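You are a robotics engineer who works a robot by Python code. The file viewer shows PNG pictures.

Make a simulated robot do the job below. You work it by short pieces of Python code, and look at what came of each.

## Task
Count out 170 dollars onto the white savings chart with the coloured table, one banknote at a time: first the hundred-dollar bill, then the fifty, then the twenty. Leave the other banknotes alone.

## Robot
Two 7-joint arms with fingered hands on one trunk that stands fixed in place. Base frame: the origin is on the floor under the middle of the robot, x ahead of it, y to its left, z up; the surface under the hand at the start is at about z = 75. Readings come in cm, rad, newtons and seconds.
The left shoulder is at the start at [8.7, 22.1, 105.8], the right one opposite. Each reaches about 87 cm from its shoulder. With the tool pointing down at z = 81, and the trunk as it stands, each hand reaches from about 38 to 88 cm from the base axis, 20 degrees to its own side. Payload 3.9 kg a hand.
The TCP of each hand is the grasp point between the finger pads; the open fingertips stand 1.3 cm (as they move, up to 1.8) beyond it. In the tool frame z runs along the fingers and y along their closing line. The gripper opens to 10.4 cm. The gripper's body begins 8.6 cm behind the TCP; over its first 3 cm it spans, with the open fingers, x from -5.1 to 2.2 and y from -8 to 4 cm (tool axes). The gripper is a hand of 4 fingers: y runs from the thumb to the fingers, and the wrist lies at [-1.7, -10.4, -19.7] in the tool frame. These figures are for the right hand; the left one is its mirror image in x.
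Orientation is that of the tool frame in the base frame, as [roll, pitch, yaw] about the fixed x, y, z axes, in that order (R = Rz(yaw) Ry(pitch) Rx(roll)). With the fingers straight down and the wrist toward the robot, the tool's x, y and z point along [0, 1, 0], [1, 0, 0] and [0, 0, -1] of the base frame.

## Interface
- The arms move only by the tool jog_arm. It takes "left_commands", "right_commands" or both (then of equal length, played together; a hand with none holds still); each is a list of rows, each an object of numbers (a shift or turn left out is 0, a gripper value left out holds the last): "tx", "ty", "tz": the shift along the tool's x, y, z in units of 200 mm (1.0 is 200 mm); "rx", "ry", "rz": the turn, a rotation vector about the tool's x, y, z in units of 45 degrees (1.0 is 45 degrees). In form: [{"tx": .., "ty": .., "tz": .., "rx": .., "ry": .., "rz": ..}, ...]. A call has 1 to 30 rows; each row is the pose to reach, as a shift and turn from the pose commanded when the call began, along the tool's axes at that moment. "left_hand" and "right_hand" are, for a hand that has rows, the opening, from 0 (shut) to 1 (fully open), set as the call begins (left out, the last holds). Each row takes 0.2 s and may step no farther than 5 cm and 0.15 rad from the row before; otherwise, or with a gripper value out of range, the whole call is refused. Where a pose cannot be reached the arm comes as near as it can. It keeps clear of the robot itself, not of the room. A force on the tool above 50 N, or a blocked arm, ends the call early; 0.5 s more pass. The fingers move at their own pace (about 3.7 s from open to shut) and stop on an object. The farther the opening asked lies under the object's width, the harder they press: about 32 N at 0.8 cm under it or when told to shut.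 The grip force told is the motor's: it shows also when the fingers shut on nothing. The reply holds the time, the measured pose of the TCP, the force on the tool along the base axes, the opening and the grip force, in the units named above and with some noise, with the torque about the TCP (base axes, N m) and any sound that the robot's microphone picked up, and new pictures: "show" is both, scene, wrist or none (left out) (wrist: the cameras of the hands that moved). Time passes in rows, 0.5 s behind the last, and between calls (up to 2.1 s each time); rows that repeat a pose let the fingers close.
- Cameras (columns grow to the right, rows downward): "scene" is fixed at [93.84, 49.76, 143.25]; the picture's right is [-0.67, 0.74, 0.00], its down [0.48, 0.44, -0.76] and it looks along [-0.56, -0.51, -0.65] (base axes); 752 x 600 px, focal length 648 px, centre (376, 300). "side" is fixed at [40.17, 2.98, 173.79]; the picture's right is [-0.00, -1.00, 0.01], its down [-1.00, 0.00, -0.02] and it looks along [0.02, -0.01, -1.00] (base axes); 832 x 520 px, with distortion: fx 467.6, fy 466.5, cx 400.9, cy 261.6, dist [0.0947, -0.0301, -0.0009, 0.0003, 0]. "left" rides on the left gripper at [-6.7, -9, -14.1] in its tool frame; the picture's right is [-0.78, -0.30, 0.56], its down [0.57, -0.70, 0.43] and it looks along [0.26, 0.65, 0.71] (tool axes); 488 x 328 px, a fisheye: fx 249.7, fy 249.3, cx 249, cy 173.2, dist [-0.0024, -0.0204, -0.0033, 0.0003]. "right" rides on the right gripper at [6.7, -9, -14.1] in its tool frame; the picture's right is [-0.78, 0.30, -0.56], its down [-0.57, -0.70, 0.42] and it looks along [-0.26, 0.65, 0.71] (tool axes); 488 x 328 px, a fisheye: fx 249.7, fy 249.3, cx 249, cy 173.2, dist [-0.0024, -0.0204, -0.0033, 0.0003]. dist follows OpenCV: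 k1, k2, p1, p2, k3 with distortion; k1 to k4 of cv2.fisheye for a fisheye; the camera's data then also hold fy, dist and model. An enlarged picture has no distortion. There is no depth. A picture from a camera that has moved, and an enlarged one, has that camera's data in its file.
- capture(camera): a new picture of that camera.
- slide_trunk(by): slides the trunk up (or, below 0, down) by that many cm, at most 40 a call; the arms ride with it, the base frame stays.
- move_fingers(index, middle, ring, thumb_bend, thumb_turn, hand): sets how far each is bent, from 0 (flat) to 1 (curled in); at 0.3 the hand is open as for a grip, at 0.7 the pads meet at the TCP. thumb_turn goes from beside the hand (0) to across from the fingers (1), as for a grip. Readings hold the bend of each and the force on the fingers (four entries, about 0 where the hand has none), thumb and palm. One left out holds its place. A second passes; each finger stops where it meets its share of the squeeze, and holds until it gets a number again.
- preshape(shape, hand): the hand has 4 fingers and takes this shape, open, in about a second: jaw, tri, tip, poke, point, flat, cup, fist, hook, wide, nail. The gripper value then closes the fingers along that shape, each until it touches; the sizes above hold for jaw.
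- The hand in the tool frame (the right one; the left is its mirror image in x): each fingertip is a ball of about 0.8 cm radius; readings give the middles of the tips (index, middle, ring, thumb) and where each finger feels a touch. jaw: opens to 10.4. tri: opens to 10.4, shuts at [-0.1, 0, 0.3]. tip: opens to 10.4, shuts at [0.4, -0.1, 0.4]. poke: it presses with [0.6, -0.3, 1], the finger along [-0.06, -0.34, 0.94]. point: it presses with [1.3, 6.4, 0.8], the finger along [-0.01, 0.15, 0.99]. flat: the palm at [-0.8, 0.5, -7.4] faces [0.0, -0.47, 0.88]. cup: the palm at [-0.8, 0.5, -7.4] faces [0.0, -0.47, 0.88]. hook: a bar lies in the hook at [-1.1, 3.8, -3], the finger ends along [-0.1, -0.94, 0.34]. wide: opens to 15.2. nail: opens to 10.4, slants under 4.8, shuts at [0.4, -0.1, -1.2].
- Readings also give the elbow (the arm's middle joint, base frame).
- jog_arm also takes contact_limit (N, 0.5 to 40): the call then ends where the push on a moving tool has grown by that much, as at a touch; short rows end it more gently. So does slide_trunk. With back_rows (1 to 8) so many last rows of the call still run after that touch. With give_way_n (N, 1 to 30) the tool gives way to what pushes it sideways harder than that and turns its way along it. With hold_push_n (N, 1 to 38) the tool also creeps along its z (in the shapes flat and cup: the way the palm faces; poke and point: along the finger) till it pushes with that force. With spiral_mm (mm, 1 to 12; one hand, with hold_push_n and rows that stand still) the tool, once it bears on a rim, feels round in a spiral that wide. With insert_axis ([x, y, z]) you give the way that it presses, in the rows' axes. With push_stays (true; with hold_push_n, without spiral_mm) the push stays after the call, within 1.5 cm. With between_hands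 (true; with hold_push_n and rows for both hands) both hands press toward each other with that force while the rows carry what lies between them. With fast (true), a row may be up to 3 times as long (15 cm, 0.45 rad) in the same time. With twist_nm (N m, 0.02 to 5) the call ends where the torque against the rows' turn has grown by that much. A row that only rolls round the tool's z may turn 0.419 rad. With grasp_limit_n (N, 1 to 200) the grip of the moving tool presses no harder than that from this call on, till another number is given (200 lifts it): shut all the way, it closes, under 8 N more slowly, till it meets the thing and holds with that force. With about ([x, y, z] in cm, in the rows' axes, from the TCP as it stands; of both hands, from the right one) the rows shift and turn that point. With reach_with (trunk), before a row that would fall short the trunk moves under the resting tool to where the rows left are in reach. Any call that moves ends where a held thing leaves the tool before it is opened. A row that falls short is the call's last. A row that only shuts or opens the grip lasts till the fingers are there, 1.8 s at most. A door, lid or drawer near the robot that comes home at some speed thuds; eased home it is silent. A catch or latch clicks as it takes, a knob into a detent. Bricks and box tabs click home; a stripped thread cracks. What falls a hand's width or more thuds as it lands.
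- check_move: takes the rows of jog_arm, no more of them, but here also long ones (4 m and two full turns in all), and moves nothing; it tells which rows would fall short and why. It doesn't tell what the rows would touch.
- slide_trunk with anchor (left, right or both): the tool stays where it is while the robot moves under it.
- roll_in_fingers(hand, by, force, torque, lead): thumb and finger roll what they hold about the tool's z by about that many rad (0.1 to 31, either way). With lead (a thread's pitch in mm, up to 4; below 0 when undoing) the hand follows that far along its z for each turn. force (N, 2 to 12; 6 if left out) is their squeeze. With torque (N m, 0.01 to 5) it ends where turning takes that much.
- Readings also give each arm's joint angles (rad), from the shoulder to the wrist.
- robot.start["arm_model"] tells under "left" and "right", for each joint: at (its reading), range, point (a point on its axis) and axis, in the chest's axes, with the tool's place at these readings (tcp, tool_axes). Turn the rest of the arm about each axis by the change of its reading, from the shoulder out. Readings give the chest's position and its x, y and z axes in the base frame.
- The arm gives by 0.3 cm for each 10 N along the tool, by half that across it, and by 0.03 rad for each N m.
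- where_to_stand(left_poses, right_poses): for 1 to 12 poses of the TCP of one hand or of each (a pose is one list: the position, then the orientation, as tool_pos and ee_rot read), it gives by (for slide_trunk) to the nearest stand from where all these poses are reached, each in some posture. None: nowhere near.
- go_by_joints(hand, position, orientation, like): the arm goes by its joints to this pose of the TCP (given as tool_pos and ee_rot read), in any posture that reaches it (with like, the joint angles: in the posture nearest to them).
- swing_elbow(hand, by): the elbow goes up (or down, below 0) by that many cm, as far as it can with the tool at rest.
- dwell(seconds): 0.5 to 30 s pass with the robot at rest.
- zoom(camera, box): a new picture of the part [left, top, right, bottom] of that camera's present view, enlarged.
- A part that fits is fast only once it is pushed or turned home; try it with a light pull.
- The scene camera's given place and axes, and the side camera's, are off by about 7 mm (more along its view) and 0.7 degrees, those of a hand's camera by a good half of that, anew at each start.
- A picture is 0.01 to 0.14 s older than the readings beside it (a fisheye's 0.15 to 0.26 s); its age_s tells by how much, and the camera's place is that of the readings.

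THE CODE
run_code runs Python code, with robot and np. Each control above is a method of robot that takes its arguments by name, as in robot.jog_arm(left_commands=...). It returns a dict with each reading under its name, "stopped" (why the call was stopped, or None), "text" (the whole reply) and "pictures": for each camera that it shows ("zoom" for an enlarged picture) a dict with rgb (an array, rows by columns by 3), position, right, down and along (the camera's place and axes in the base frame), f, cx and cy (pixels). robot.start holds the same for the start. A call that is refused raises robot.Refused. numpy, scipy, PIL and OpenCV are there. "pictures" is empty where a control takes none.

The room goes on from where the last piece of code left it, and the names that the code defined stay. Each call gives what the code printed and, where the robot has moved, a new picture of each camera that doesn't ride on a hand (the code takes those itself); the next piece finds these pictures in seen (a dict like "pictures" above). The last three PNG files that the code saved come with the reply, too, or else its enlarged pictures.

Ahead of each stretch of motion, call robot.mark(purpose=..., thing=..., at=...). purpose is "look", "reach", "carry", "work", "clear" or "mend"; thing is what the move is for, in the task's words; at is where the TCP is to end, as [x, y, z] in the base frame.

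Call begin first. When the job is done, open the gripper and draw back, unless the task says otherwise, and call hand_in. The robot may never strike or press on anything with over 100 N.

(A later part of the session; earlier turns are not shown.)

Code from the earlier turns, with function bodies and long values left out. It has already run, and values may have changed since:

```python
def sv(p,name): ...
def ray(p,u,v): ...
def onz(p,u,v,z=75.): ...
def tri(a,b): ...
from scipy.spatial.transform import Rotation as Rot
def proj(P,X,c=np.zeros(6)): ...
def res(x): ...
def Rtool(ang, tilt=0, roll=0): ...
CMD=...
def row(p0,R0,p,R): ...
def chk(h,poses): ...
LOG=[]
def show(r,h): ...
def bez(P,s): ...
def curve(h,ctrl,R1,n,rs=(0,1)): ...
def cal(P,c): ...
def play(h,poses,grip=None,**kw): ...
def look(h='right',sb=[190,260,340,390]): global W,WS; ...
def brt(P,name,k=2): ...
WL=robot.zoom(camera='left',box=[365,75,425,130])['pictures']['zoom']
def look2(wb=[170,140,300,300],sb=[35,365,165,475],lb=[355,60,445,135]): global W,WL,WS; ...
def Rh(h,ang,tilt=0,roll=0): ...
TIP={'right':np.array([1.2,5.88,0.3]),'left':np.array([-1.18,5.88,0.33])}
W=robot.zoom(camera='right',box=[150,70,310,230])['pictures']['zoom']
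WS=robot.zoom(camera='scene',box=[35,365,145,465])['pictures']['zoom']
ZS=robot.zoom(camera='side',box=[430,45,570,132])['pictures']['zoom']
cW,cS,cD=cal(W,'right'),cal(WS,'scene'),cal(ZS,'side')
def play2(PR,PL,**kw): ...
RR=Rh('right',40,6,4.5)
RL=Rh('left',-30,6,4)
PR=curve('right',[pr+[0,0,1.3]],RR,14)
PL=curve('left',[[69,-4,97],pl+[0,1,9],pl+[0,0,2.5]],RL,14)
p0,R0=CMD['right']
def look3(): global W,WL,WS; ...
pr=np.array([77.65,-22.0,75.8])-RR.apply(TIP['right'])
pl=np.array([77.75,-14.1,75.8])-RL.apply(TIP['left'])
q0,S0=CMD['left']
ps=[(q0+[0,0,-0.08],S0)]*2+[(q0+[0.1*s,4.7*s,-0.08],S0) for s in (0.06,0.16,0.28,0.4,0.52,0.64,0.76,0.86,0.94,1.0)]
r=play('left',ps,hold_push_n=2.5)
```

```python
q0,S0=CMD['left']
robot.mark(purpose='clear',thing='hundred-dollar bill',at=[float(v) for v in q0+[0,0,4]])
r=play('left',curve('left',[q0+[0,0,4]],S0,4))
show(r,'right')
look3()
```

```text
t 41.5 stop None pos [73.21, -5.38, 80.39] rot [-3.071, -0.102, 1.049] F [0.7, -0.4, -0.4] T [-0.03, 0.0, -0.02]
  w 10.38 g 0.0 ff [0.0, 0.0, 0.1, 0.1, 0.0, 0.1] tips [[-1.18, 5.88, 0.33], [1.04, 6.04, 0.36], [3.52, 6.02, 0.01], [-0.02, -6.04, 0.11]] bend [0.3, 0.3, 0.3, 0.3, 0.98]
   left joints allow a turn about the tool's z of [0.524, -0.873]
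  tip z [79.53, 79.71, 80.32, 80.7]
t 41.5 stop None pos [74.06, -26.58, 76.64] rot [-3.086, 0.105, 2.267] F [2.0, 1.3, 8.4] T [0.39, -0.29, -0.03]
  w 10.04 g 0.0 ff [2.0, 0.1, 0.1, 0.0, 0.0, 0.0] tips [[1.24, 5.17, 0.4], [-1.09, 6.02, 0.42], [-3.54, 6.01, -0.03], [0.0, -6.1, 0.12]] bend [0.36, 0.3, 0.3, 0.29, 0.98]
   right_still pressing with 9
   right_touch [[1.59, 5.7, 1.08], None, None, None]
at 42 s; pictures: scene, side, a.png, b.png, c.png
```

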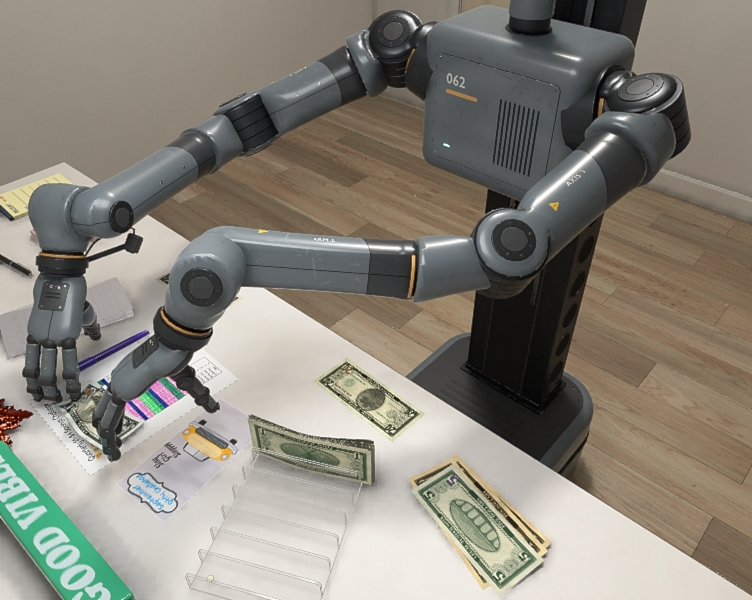

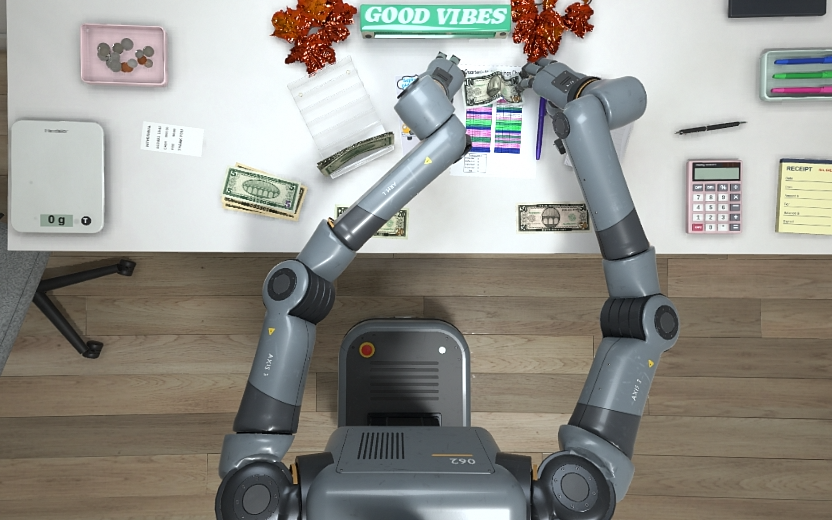

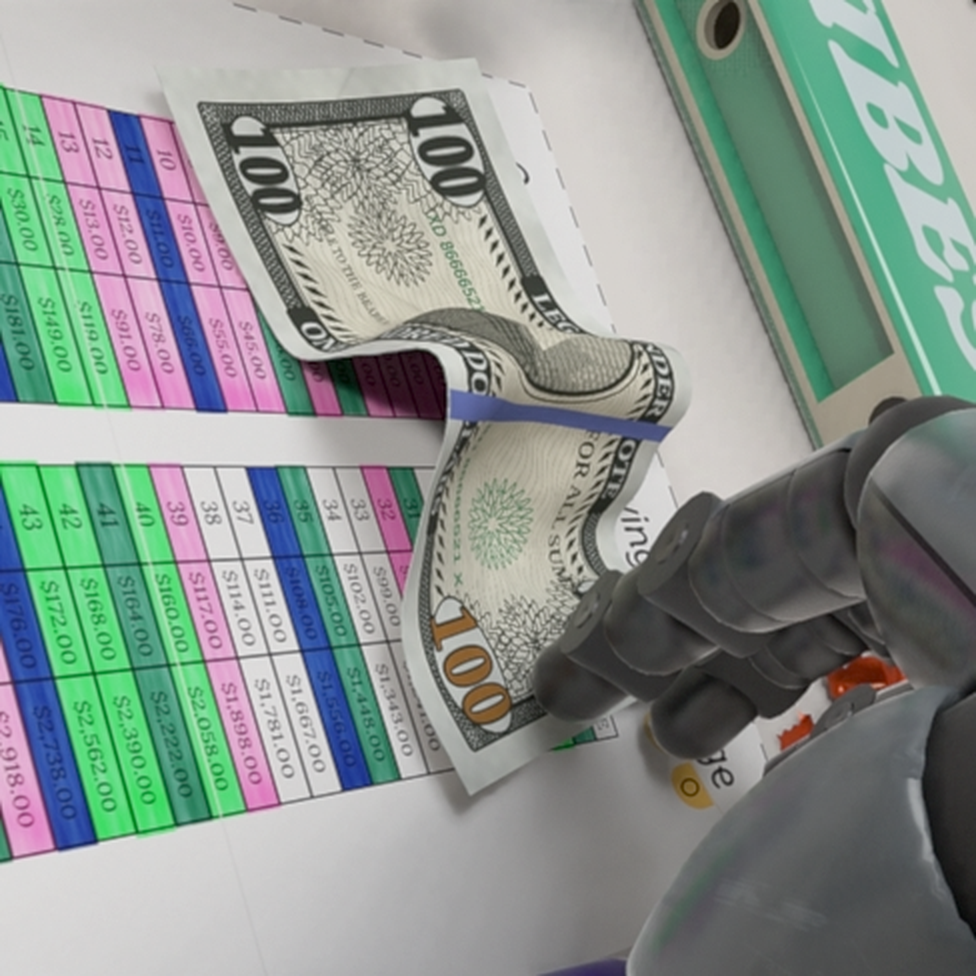

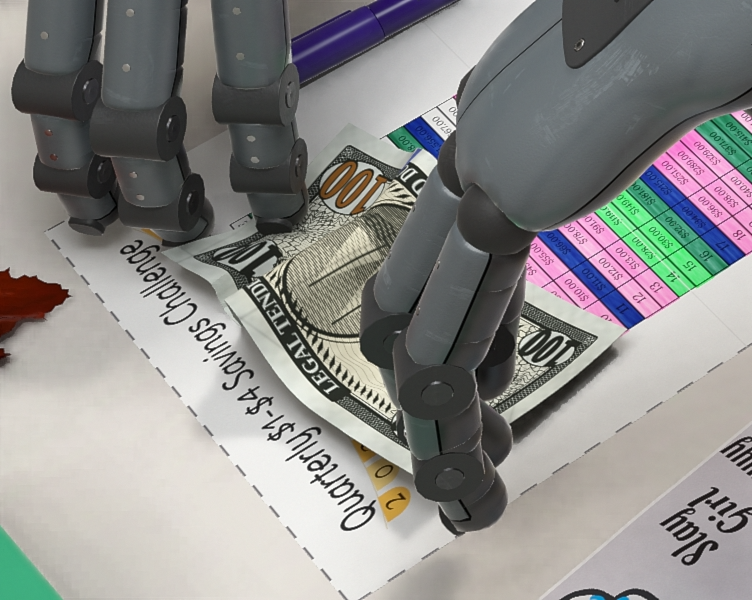

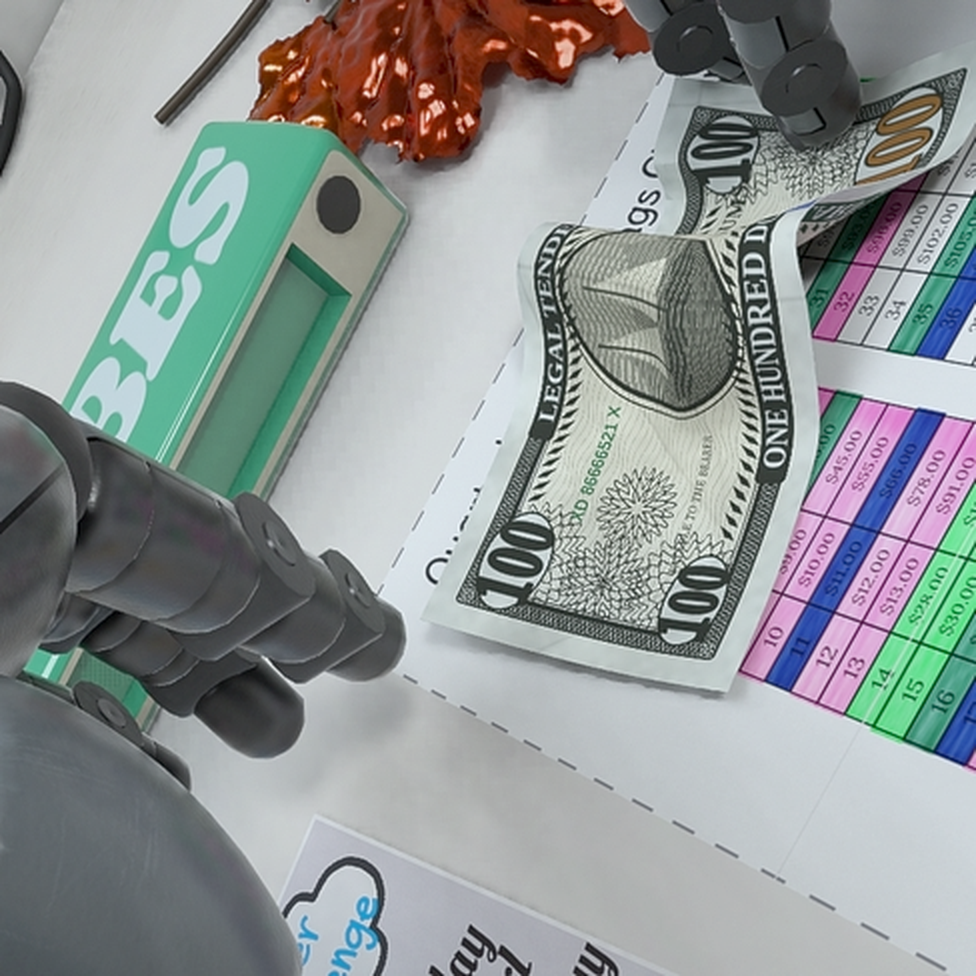

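```python
p0,R0=CMD['right']; q0,S0=CMD['left']
RF=Rh('right',0,0,-10); SL=Rh('left',-2.5,0,-12)
PR=curve('right',[p0+[0,0,6],[73,-24,84],[71.3,-17,83.5]],RF,16,rs=(0.15,1))
PL=curve('left',[q0+[-2,0,10],[56,-2,92],[46,8,88]],SL,16,rs=(0.1,1))
RF2=Rh('right',0,0,-22)
print(robot.check_move(right_commands=[row(p0,R0,*a) for a in PR+[(np.array([71.3,-17,70.2]),RF2)]],left_commands=[row(q0,S0,*a) for a in PL+PL[-1:]])['text'])
robot.mark(purpose='mend',thing='hundred-dollar bill',at=[71.3,-17,70.5])
r=play2(PR,PL)
r=robot.preshape(shape='flat',hand='right'); show(r,'right')
W=robot.capture(camera='right')['pictures']['right']; brt(W,'a.png')
WS=robot.zoom(camera='scene',box=[20,230,300,480])['pictures']['zoom']; sv(WS,'b.png')
WL=robot.capture(camera='left')['pictures']['left']; brt(WL,'c.png')
```

```text
every row is in reach
left fingertips at the last pose, as now bent (base frame): [[51.7, 6.7, 88.7], [51.9, 9.0, 88.7], [51.9, 11.4, 89.0], [40.0, 8.4, 86.5]]
right fingertips at the last pose, as now bent (base frame): [[76.3, -15.9, 71.4], [77.1, -18.2, 71.7], [76.9, -20.6, 72.1], [65.7, -17.1, 67.5]]
t 45.8 stop None pos [71.34, -17.11, 83.09] rot [2.971, -0.002, 1.575] F [1.1, 1.0, -0.7] T [0.02, 0.01, 0.02]
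  w 10.15 g 0.0 ff [0.0, 0.0, 0.0, 0.0, 0.1, 0.1] tips [[1.15, 5.82, 0.27], [-1.09, 6.02, 0.42], [-3.54, 6.01, -0.03], [0.02, -6.0, 0.09]] bend [0.3, 0.3, 0.3, 0.29, 0.98]
   right joints allow a turn about the tool's z of [1.92, -1.92]
  tips [array([ 77.12, -15.94,  83.81]), array([ 77.35, -18.18,  83.7 ]), array([ 77.27, -20.63,  84.13]), array([ 65.44, -17.11,  81.98])]
t 45.8 stop None pos [46.0, 8.06, 87.84] rot [2.932, -0.003, 1.523] F [-0.3, -0.2, 1.2] T [0.02, -0.02, 0.03]
  w 10.38 g 0.1 ff [0.0, 0.0, 0.0, 0.1, 0.1, 0.1] tips [[-1.18, 5.88, 0.33], [1.04, 6.04, 0.36], [3.52, 6.02, 0.01], [-0.02, -6.04, 0.11]] bend [0.3, 0.3, 0.3, 0.3, 0.98]
   left joints allow a turn about the tool's z of [4.712, -0.175]
  tips [array([51.76,  6.6 , 88.74]), array([52.03,  8.81, 88.75]), array([52.05, 11.29, 89.09]), array([40.12,  8.33, 86.48])]
t 46.7 stop None pos [71.34, -17.09, 83.09] rot [2.971, -0.004, 1.575] F [0.3, 0.1, 0.1] T [-0.01, 0.01, -0.03]
  w 0.0 g 0.2 ff [0.0, 0.0, 0.0, 0.0, 0.0, 0.2] tips [[1.6, 9.31, -2.02], [-1.1, 10.33, -1.57], [-3.84, 9.35, -1.98], [4.97, 5.1, -4.46]] bend [0.02, 0.02, 0.03, 0.35, 0.06]
at 47 s; pictures: scene, side, a.png, b.png, c.png
```

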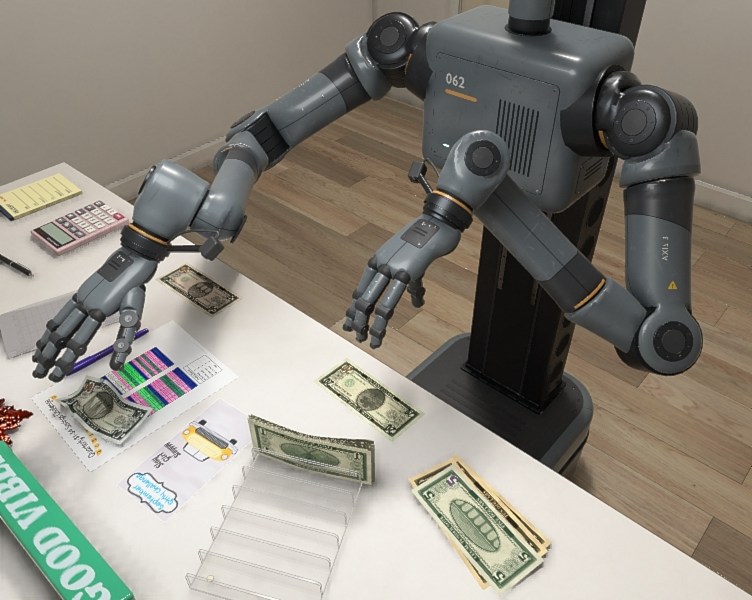

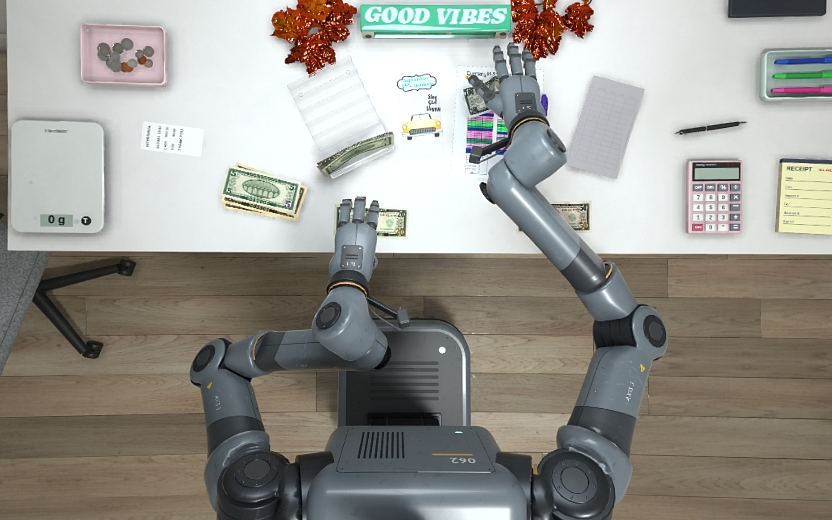

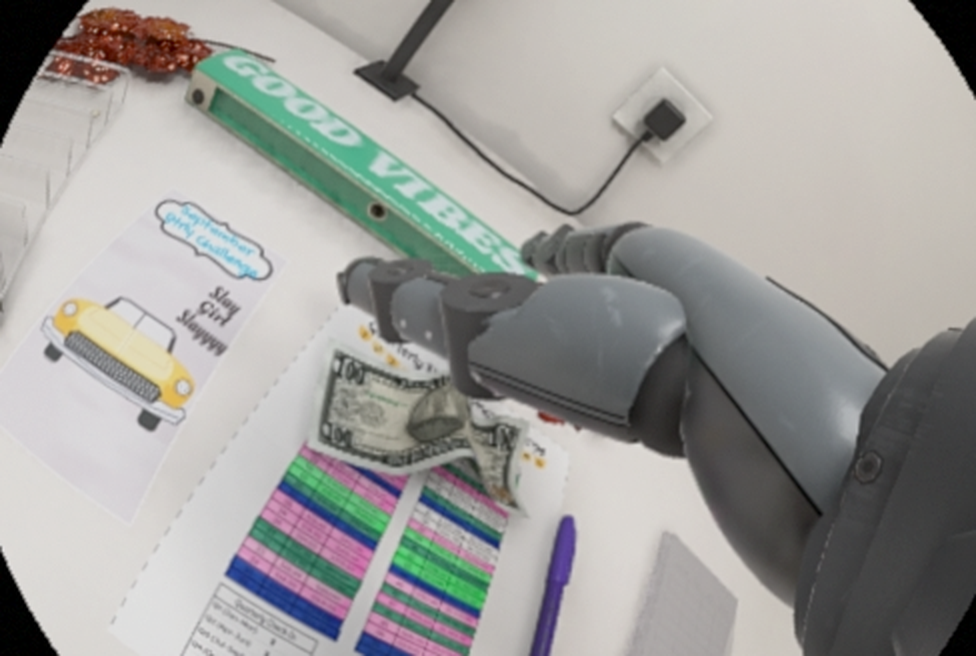

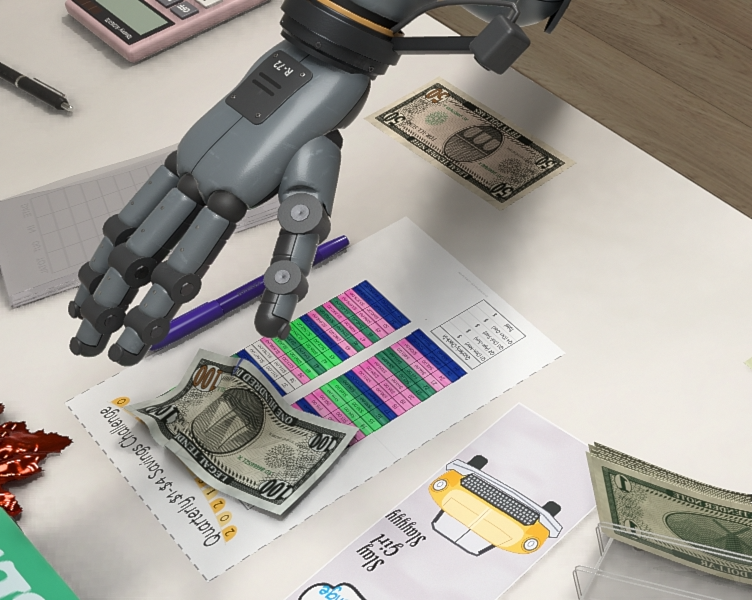

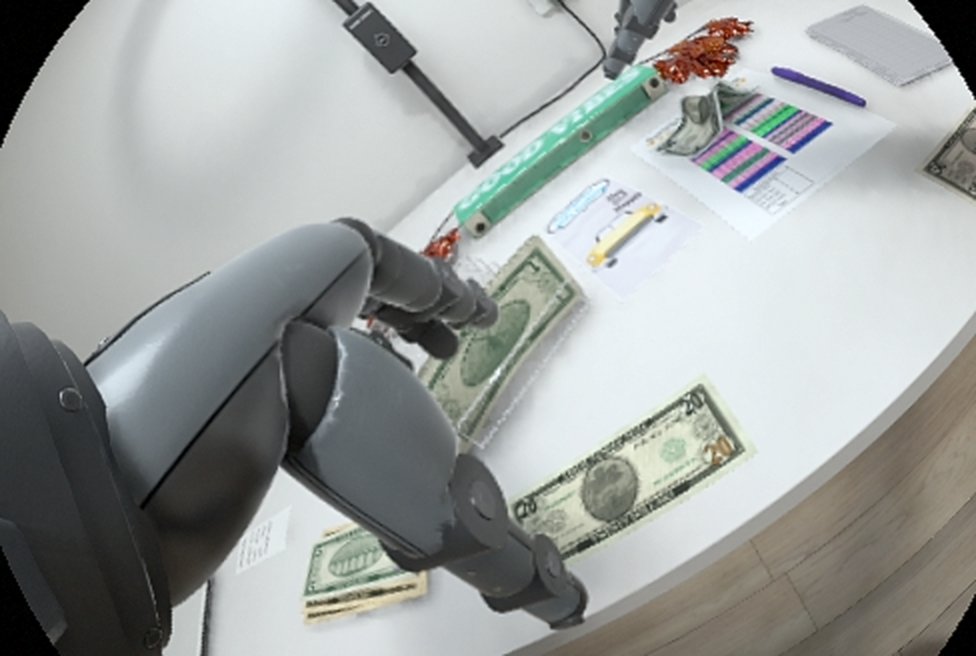

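```python
cS=cal(WS,'scene')
print([onz(cS,*q,z) for q,z in [((283,521),75.8),((359,427),76),((130,410),76.3),((190,352),76)]])
RF2=Rh('right',0,0,-25)
FT=np.array([1.6,9.31,-2.02])
pf=np.array([80.8,-15.5,75.8])-RF2.apply(FT); print(pf)
for nm,v in dict(cam=[6.7,-9,-14.1],wrist=[-1.7,-10.4,-19.7],thumb=[4.97,5.1,-4.46],mid=[-1.1,10.33,-1.57]).items(): print(nm,pf+RF2.apply(v))
r=play('right',curve('right',[pf+[0,0,8],pf+[0,0,3.0]],RF2,7,rs=(0,0.8)))
r=play('right',[(pf+[0,0,d],RF2) for d in (2.5,2.0,1.5,1.1,0.8,0.5,0.3,0.1,-0.1,-0.3,-0.5)],contact_limit=4)
def look4():
    global W,WS,WL
    W=robot.capture(camera='right')['pictures']['right']; brt(W,'a.png')
    WS=robot.zoom(camera='scene',box=[20,290,270,490])['pictures']['zoom']; sv(WS,'b.png')
    WL=robot.zoom(camera='left',box=[290,0,460,130])['pictures']['zoom']; brt(WL,'c.png')
look4()
```

```text
[array([77.78, -9.53, 75.8 ]), array([ 71.41, -11.99,  76.  ]), array([ 79.53, -22.64,  76.3 ]), array([ 74.83, -24.62,  76.  ])]
[ 73.22 -17.1   70.03]
cam [ 59.1  -10.4   79.01]
wrist [ 55.46 -18.8   83.49]
thumb [ 75.95 -12.13  76.23]
mid [ 81.91 -18.2   75.82]
t 48.7 stop None pos [73.29, -17.25, 72.73] rot [2.707, 0.001, 1.575] F [-0.1, 0.4, 0.1] T [0.0, -0.02, -0.02]
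  w 0.0 g 0.3 ff [0.0, 0.0, 0.0, 0.1, 0.0, 0.1] tips [[1.6, 9.55, -2.53], [-1.08, 10.5, -1.78], [-3.98, 9.8, -2.39], [4.08, 5.66, -4.67]] bend [0.0, 0.0, 0.0, 0.7, 0.01]
   right joints allow a turn about the tool's z of [2.094, -0.873]
  tip z [79.04, 78.77, 79.03, 79.34]
t 51.2 stop None pos [73.48, -17.04, 70.35] rot [2.688, -0.002, 1.574] F [0.7, 0.7, -0.1] T [-0.01, -0.03, 0.0]
  w 0.0 g 0.1 ff [0.0, 0.0, 0.0, 0.0, 0.0, 0.0] tips [[1.6, 9.55, -2.53], [-1.08, 10.5, -1.78], [-3.98, 9.8, -2.39], [4.08, 5.66, -4.67]] bend [0.0, 0.0, 0.0, 0.7, 0.01]
   right joints allow a turn about the tool's z of [1.92, -1.92]
  tip z [76.81, 76.55, 76.78, 77.04]
at 51 s; hardest press of base, trunk or arm so far: 35 N; pictures: scene, side, a.png, b.png, c.png
```

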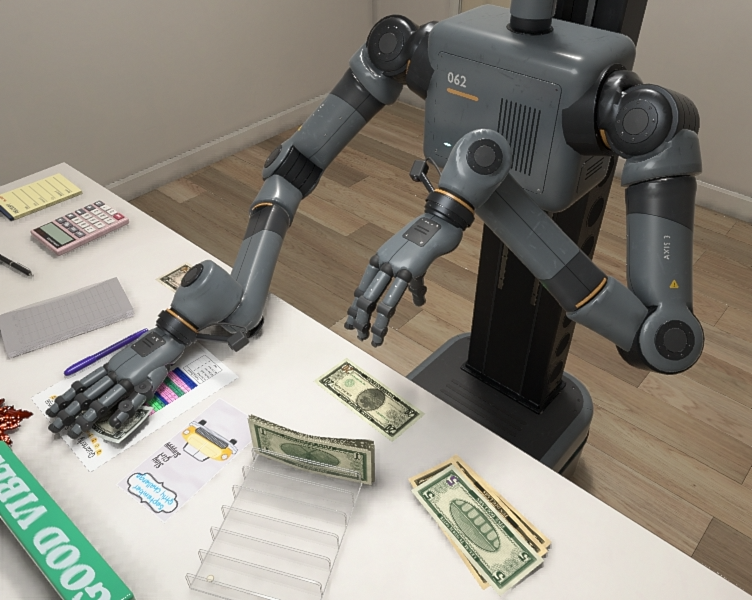

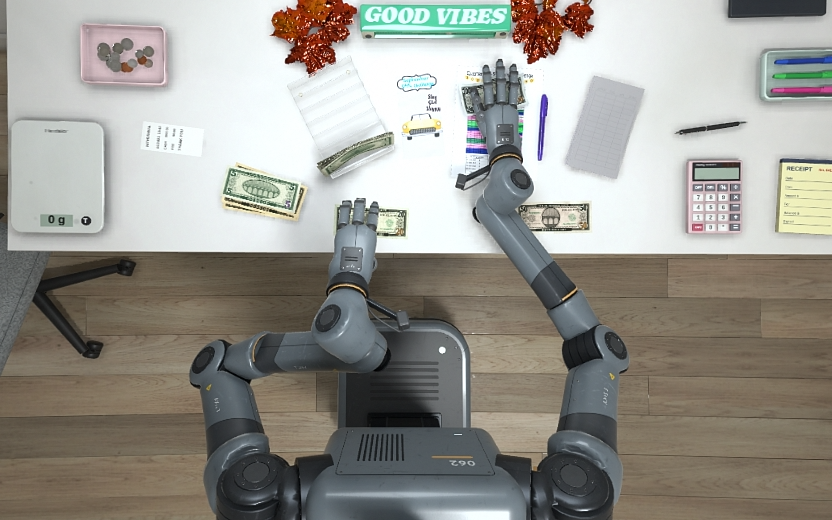

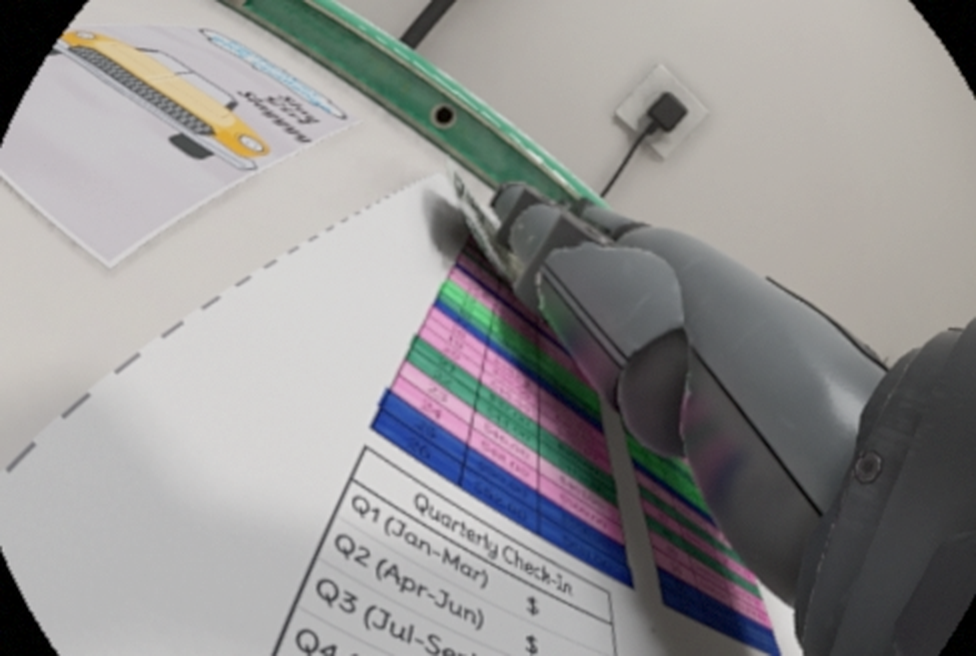

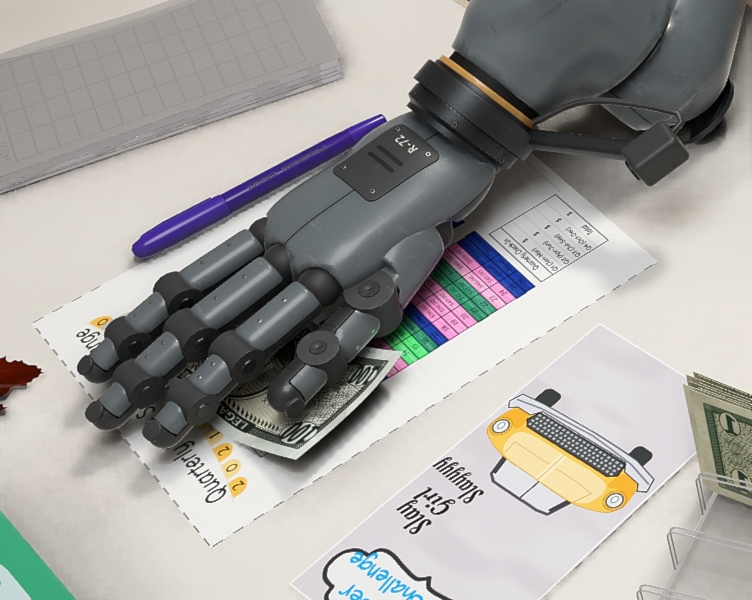

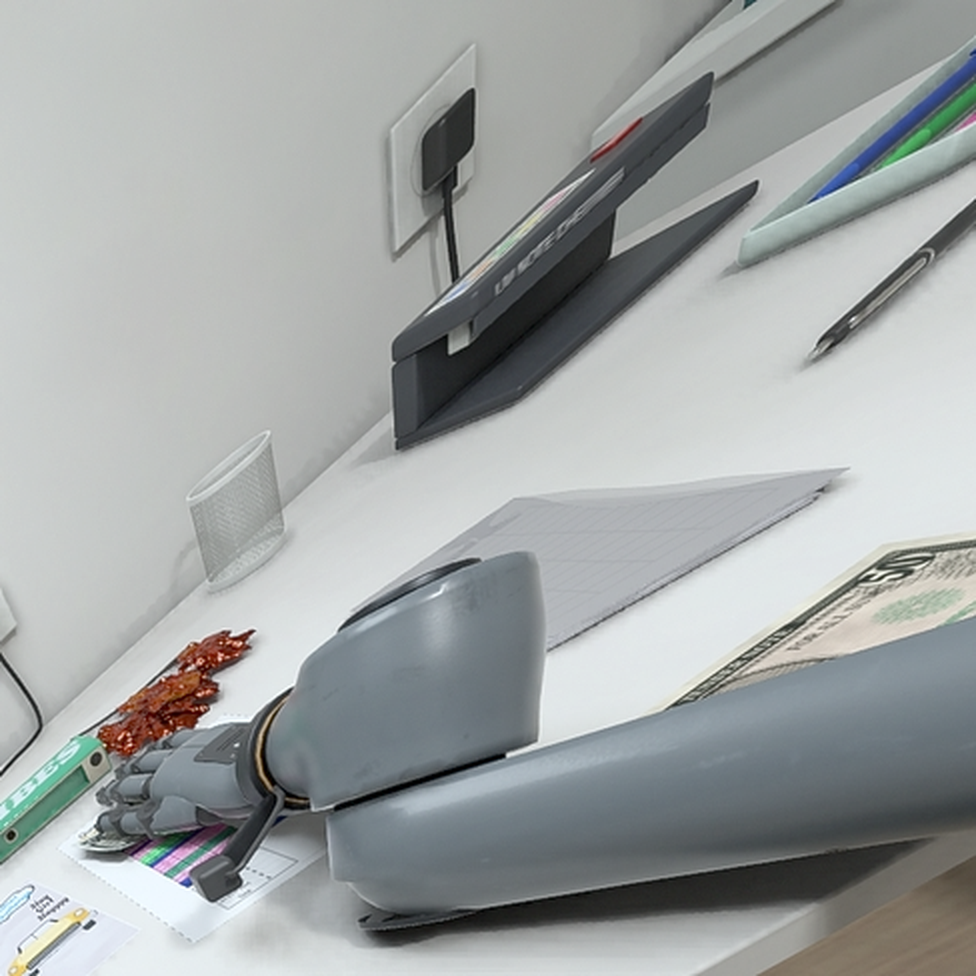

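```python
print(r['right_joint angles'],r['right_elbow'],r['chest position']); r_touch=r
FM=np.array([-1.08,10.5,-1.78])
RF3=Rh('right',0,0,-20)
def pose_tip(tip,R,v): return (np.array(tip,float)-R.apply(v),R)
ps=[pose_tip([82.2,-18.2,76.9],Rh('right',0,0,-23),FM),pose_tip([81.9,-18.2,77.7],Rh('right',0,0,-21),FM),pose_tip([81.0,-18.2,77.8],RF3,FM),pose_tip([80.5,-18.2,77.3],RF3,FM),pose_tip([80.4,-18.2,76.6],RF3,FM)]
robot.mark(purpose='mend',thing='hundred-dollar bill',at=[float(v) for v in ps[-1][0]-[0,0,0.8]])
r=play('right',ps)
def fk(h,r):
    M=robot.start['arm_model'][h]; q=np.array(r[h+'_joint angles'])-M['at']
    P=np.array(M['point']+[M['tcp']],float); A=np.array(M['axis'],float)
    for i in range(7):
        Q=Rot.from_rotvec(A[i]*q[i]); P[i+1:]=Q.apply(P[i+1:]-P[i])+P[i]
        if i<6: A[i+1:]=Q.apply(A[i+1:])
    return P+np.array(r['chest position']),A
for rr in (r_touch,r):
    P,A=fk('right',rr); print(P[3:],A[4:])
look4()
```

```text
[0.545, 0.557, -0.75, 1.356, -0.176, -0.682, 1.152] [24.27, -34.55, 84.85] [-0.41, -0.01, 104.89]
t 52.6 stop None pos [71.18, -17.24, 70.96] rot [2.792, -0.002, 1.57] F [0.3, -0.2, 0.8] T [-0.01, -0.04, -0.02]
  w 0.0 g 0.0 ff [0.1, 0.1, 0.0, 0.0, 0.1, 0.0] tips [[1.6, 9.55, -2.53], [-1.08, 10.5, -1.78], [-3.98, 9.8, -2.39], [4.08, 5.66, -4.67]] bend [0.0, 0.0, 0.0, 0.7, 0.01]
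   right joints allow a turn about the tool's z of [2.094, -0.873]
  tip z [76.61, 76.23, 76.55, 77.29]
[[ 24.27 -34.23  84.59]
 [ 34.07 -29.79  81.11]
 [ 55.33 -18.9   83.16]
 [ 60.22 -18.88  80.64]
 [ 73.26 -17.15  69.99]] [[ 0.81  0.58 -0.13]
 [ 0.42 -0.41  0.81]
 [ 0.89  0.   -0.46]]
[[ 24.49 -36.39  85.66]
 [ 34.12 -31.14  82.9 ]
 [ 54.69 -19.16  85.81]
 [ 59.31 -19.16  82.81]
 [ 71.24 -17.46  70.92]] [[ 0.76  0.64 -0.07]
 [ 0.48 -0.48  0.73]
 [ 0.84  0.   -0.54]]
at 53 s; hardest press of base, trunk or arm so far: 37 N; pictures: scene, side, a.png, b.png, c.png
```

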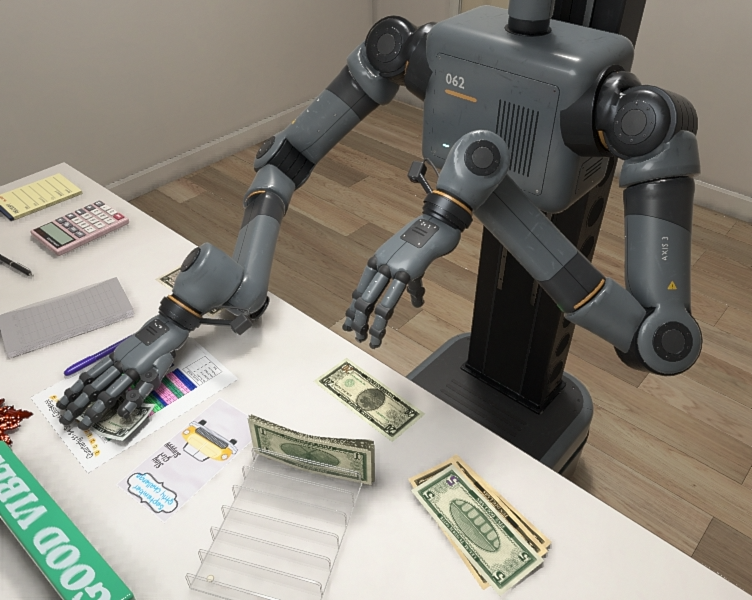

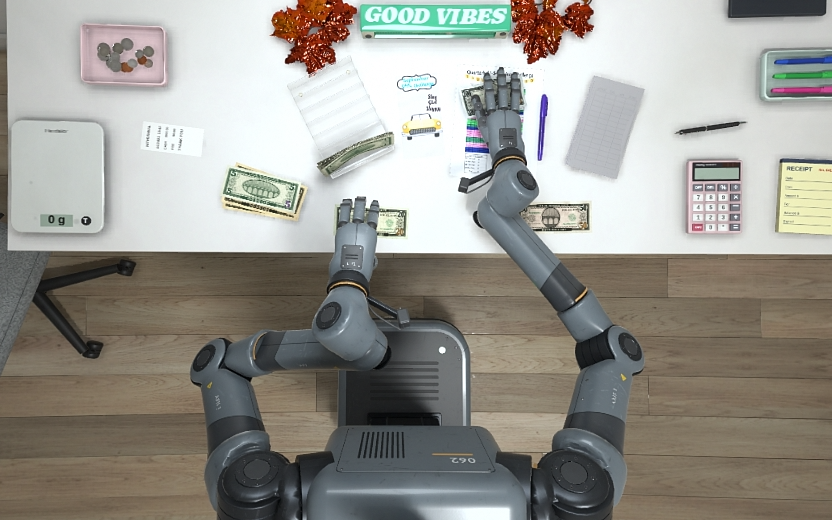

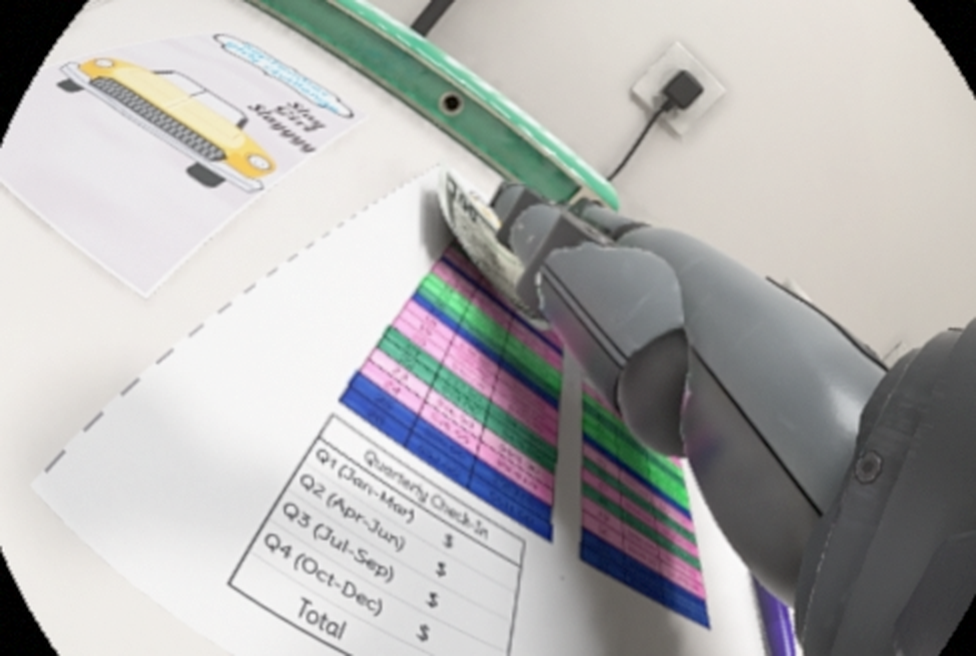

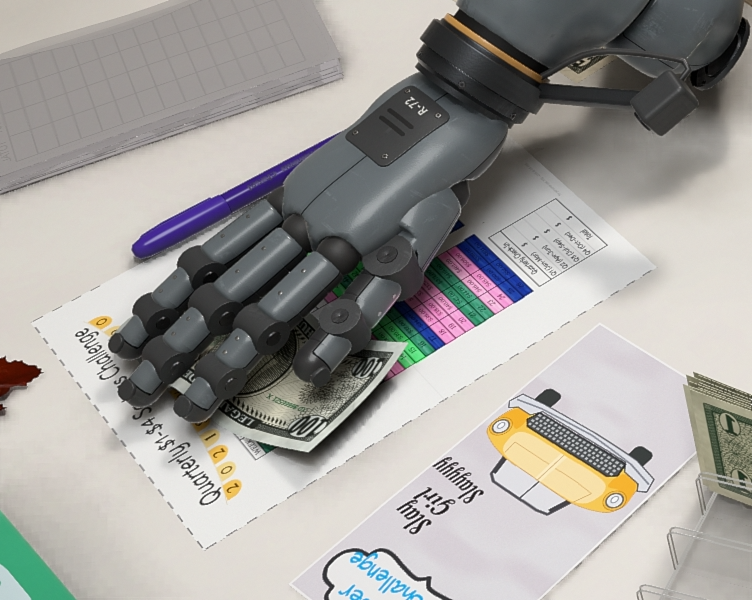

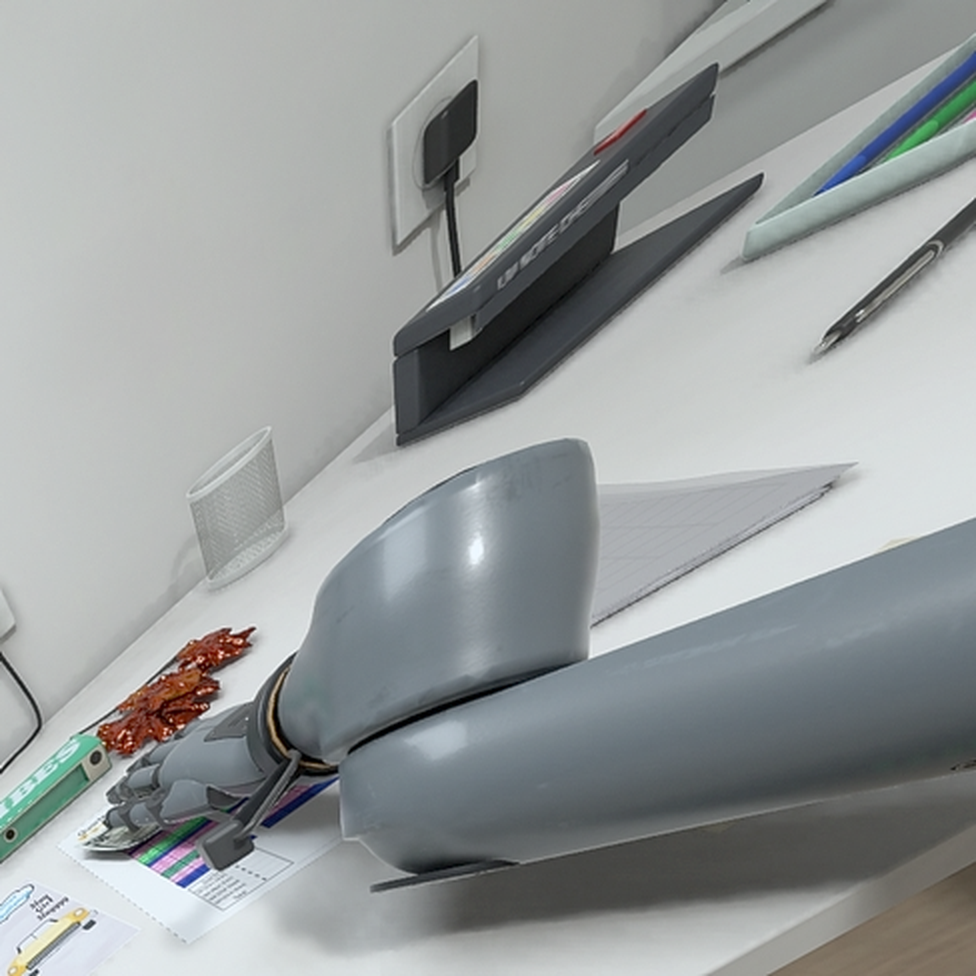

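```python
p0,R0=CMD['right']
r=play('right',[(p0+[0,0,-0.25],R0)]+[(p0+[0,0,-0.4],R0)]*7,hold_push_n=6)
def armclear(h,r):
    P,A=fk(h,r); a=A[5]
    return P[5][2]-7.4*abs(a[2])-3.9*np.sqrt(1-a[2]**2)-75, P[3],P[4],P[5]
print(armclear('right',r))
look4()
```

```text
t 54.6 stop None pos [71.08, -17.28, 69.97] rot [2.773, -0.002, 1.574] F [-0.7, -0.3, 6.4] T [-0.04, -0.5, -0.02]
  w 9.56 g 0.1 ff [0.2, 0.3, 0.0, 0.0, 0.1, 0.1] tips [[1.6, 9.55, -2.53], [-1.12, 10.71, -2.11], [-3.98, 9.8, -2.39], [4.08, 5.66, -4.67]] bend [0.0, 0.0, 0.0, 0.7, 0.01]
   right_mean force [0.43, -0.08, 4.27]
   right_touch [None, [-1.08, 10.4, -1.37], None, None]
   right joints allow a turn about the tool's z of [2.094, -0.873]
  centre of push (tool x,y) -0.7335930433604672 8.032917574708359
  tip z [75.77, 75.79, 75.72, 76.37]
(np.float64(1.4226273532213725), array([ 23.95, -35.75,  85.14]), array([ 33.58, -30.65,  82.08]), array([ 54.31, -18.86,  84.56]))
at 55 s; hardest press of base, trunk or arm so far: 37 N; pictures: scene, side, a.png, b.png, c.png
```

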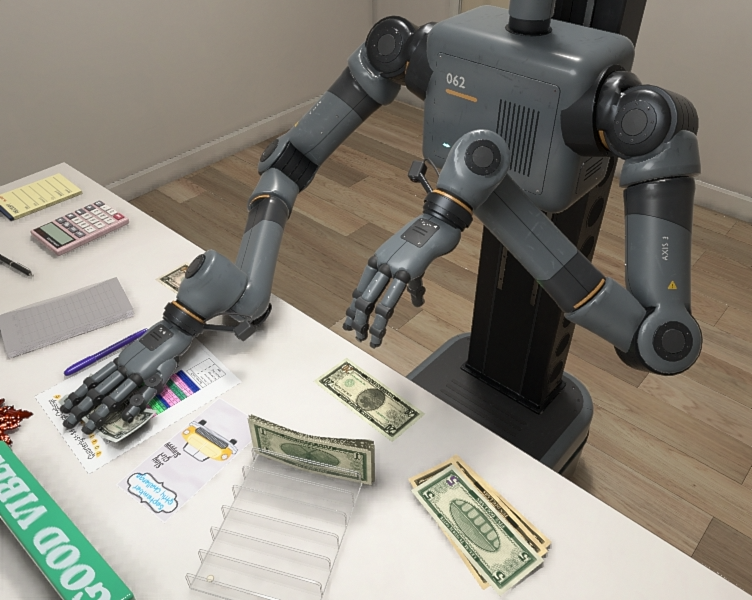

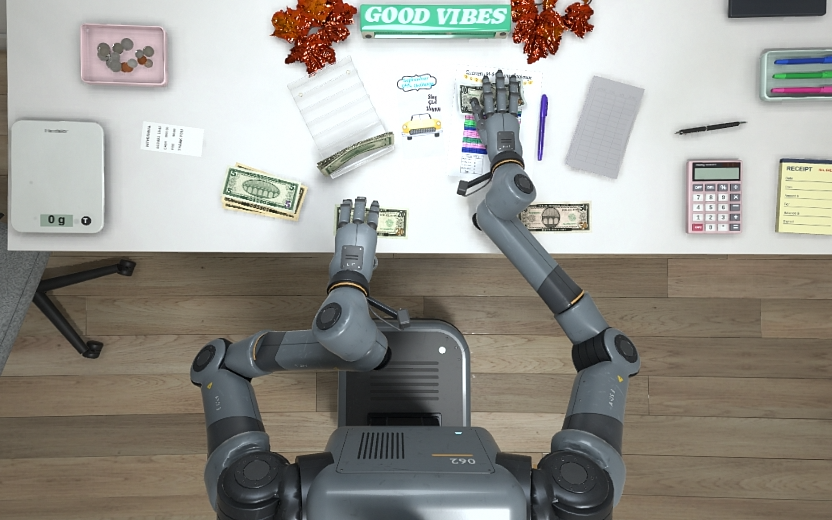

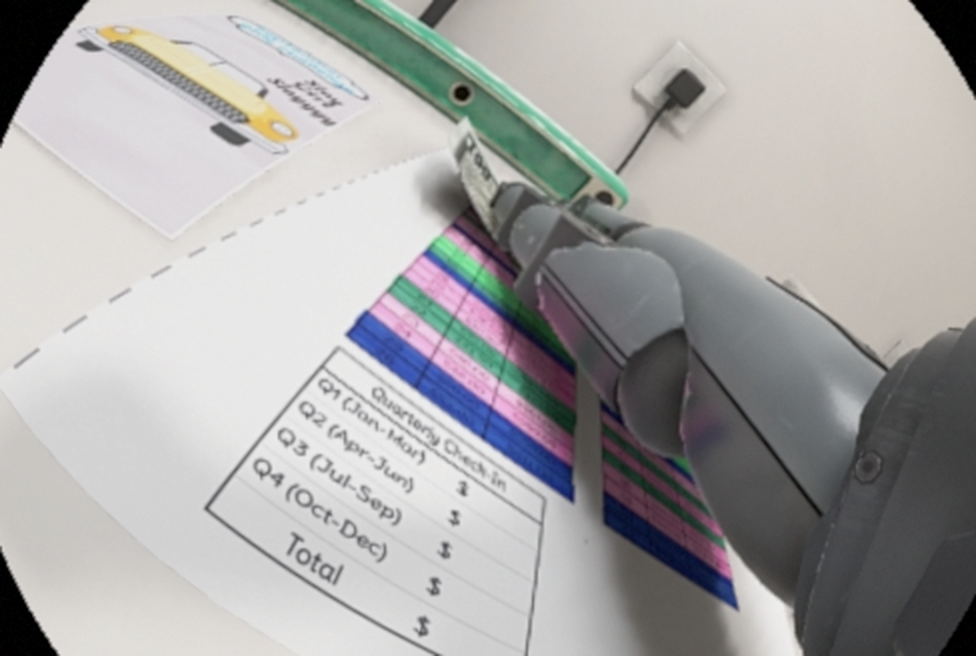

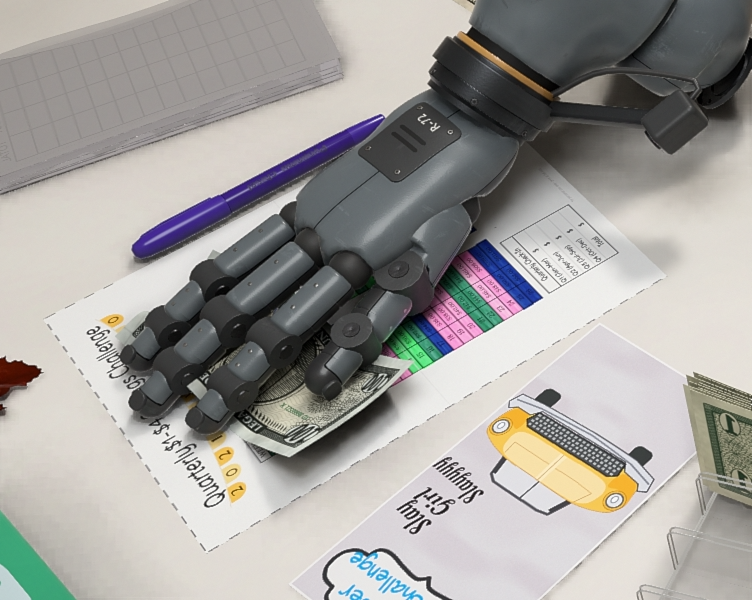

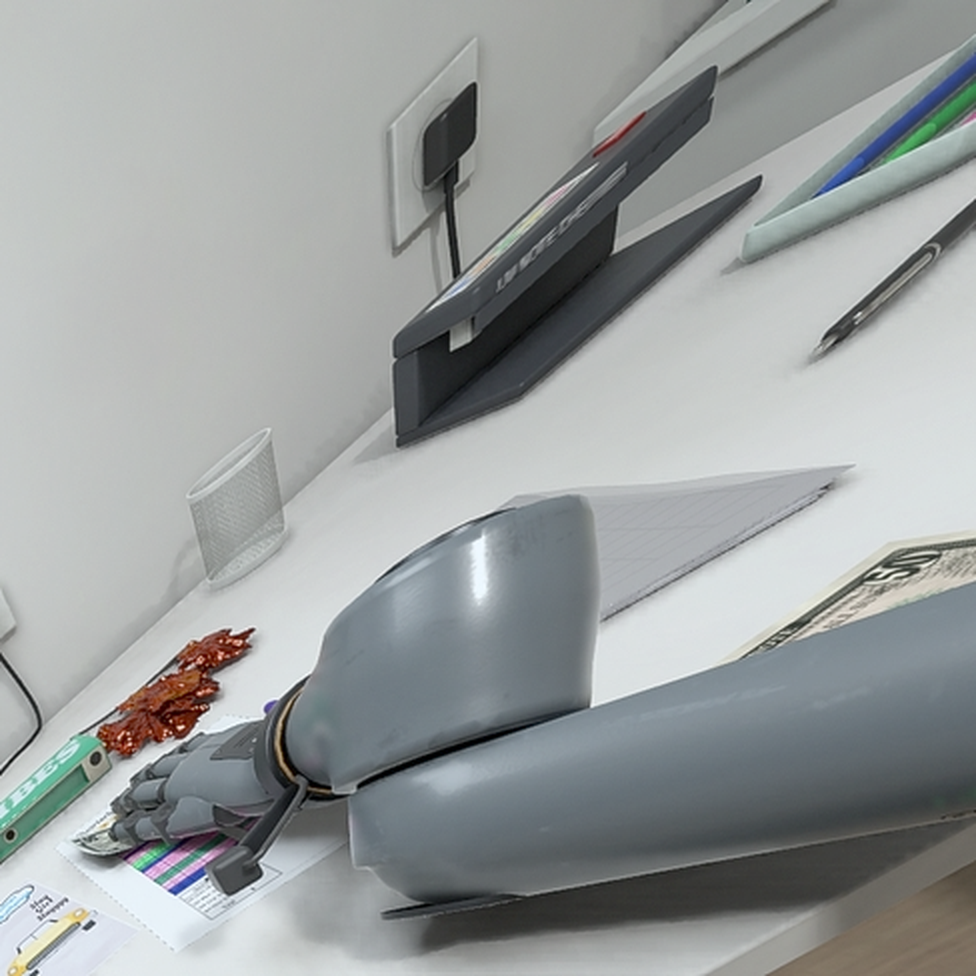

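```python
robot.mark(purpose='clear',thing='hundred-dollar bill',at=[71.1,-17.2,84])
r=robot.slide_trunk(by=14); show(r,'right'); print(r['left_tool_pos'],r['chest position'])
CMD['right']=(np.array(r['right_tool_pos'],float),RF3); CMD['left']=(np.array(r['left_tool_pos'],float),SL)
FM=np.array([-1.08,10.5,-1.78])
RD=Rh('right',1.3,0,-13)
hv,_=pose_tip([52.0,-29.8,78.5],RD,FM)
p0,R0=CMD['right']
poses=curve('right',[[58,-24,84],hv+[1,0,5],hv],RD,13)
RG=Rh('right',0,0,-72)
chk('right',poses+[(hv+[0,0,-3],RD),(hv+[-7.2,0,-3],RD),(hv+[-7.2,0,3],RD),(np.array([37,-29.8,76]),RG),(np.array([42,-29.8,75.2]),RG)])
robot.mark(purpose='reach',thing='fifty-dollar bill',at=[float(v) for v in hv-[0,0,3]])
r=play('right',poses); print(armclear('right',r),r['right_joint angles'])
W=robot.capture(camera='right')['pictures']['right']; brt(W,'a.png')
WS=robot.zoom(camera='scene',box=[25,345,205,490])['pictures']['zoom']; sv(WS,'b.png')
ZS=robot.zoom(camera='side',box=[400,50,600,190])['pictures']['zoom']; sv(ZS,'c.png')
```

```text
t 57.1 stop None pos [71.01, -17.28, 83.38] rot [2.792, -0.004, 1.573] F [0.7, 1.0, 0.2] T [0.02, -0.02, -0.01]
  w 0.02 g 0.1 ff [0.0, 0.1, 0.0, 0.0, 0.0, 0.0] tips [[1.55, 9.44, -2.42], [-1.03, 10.14, -1.53], [-3.82, 9.59, -2.34], [4.08, 5.66, -4.67]] bend [0.0, 0.01, 0.01, 0.7, 0.01]
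[45.81, 8.1, 101.77] [0.07, 0.02, 118.93]
right every row is in reach
right fingertips at the last pose, as now bent (base frame): [[42.6, -28.2, 85.2], [43.7, -30.9, 85.6], [42.8, -33.7, 85.3], [39.2, -25.7, 82.2]]
t 60.1 stop None pos [42.2, -28.82, 74.71] rot [2.916, 0.001, 1.596] F [0.3, 0.2, 0.5] T [0.01, -0.01, -0.04]
  w 0.02 g 0.0 ff [0.0, 0.0, 0.0, 0.0, 0.0, 0.0] tips [[1.55, 9.44, -2.42], [-1.03, 10.14, -1.53], [-3.82, 9.59, -2.34], [4.08, 5.66, -4.67]] bend [0.0, 0.01, 0.01, 0.7, 0.01]
   right joints allow a turn about the tool's z of [2.269, -5.585]
  tip z [79.18, 78.47, 79.14, 80.52]
(np.float64(8.356919926708812), array([ -1.39, -45.42, 103.33]), array([  6.74, -41.48,  96.52]), array([ 27.61, -30.84,  91.42])) [-0.442, 0.998, -0.503, 2.077, -0.361, -0.574, 1.26]
at 60 s; hardest press of base, trunk or arm so far: 37 N; pictures: scene, side, a.png, b.png, c.png
```

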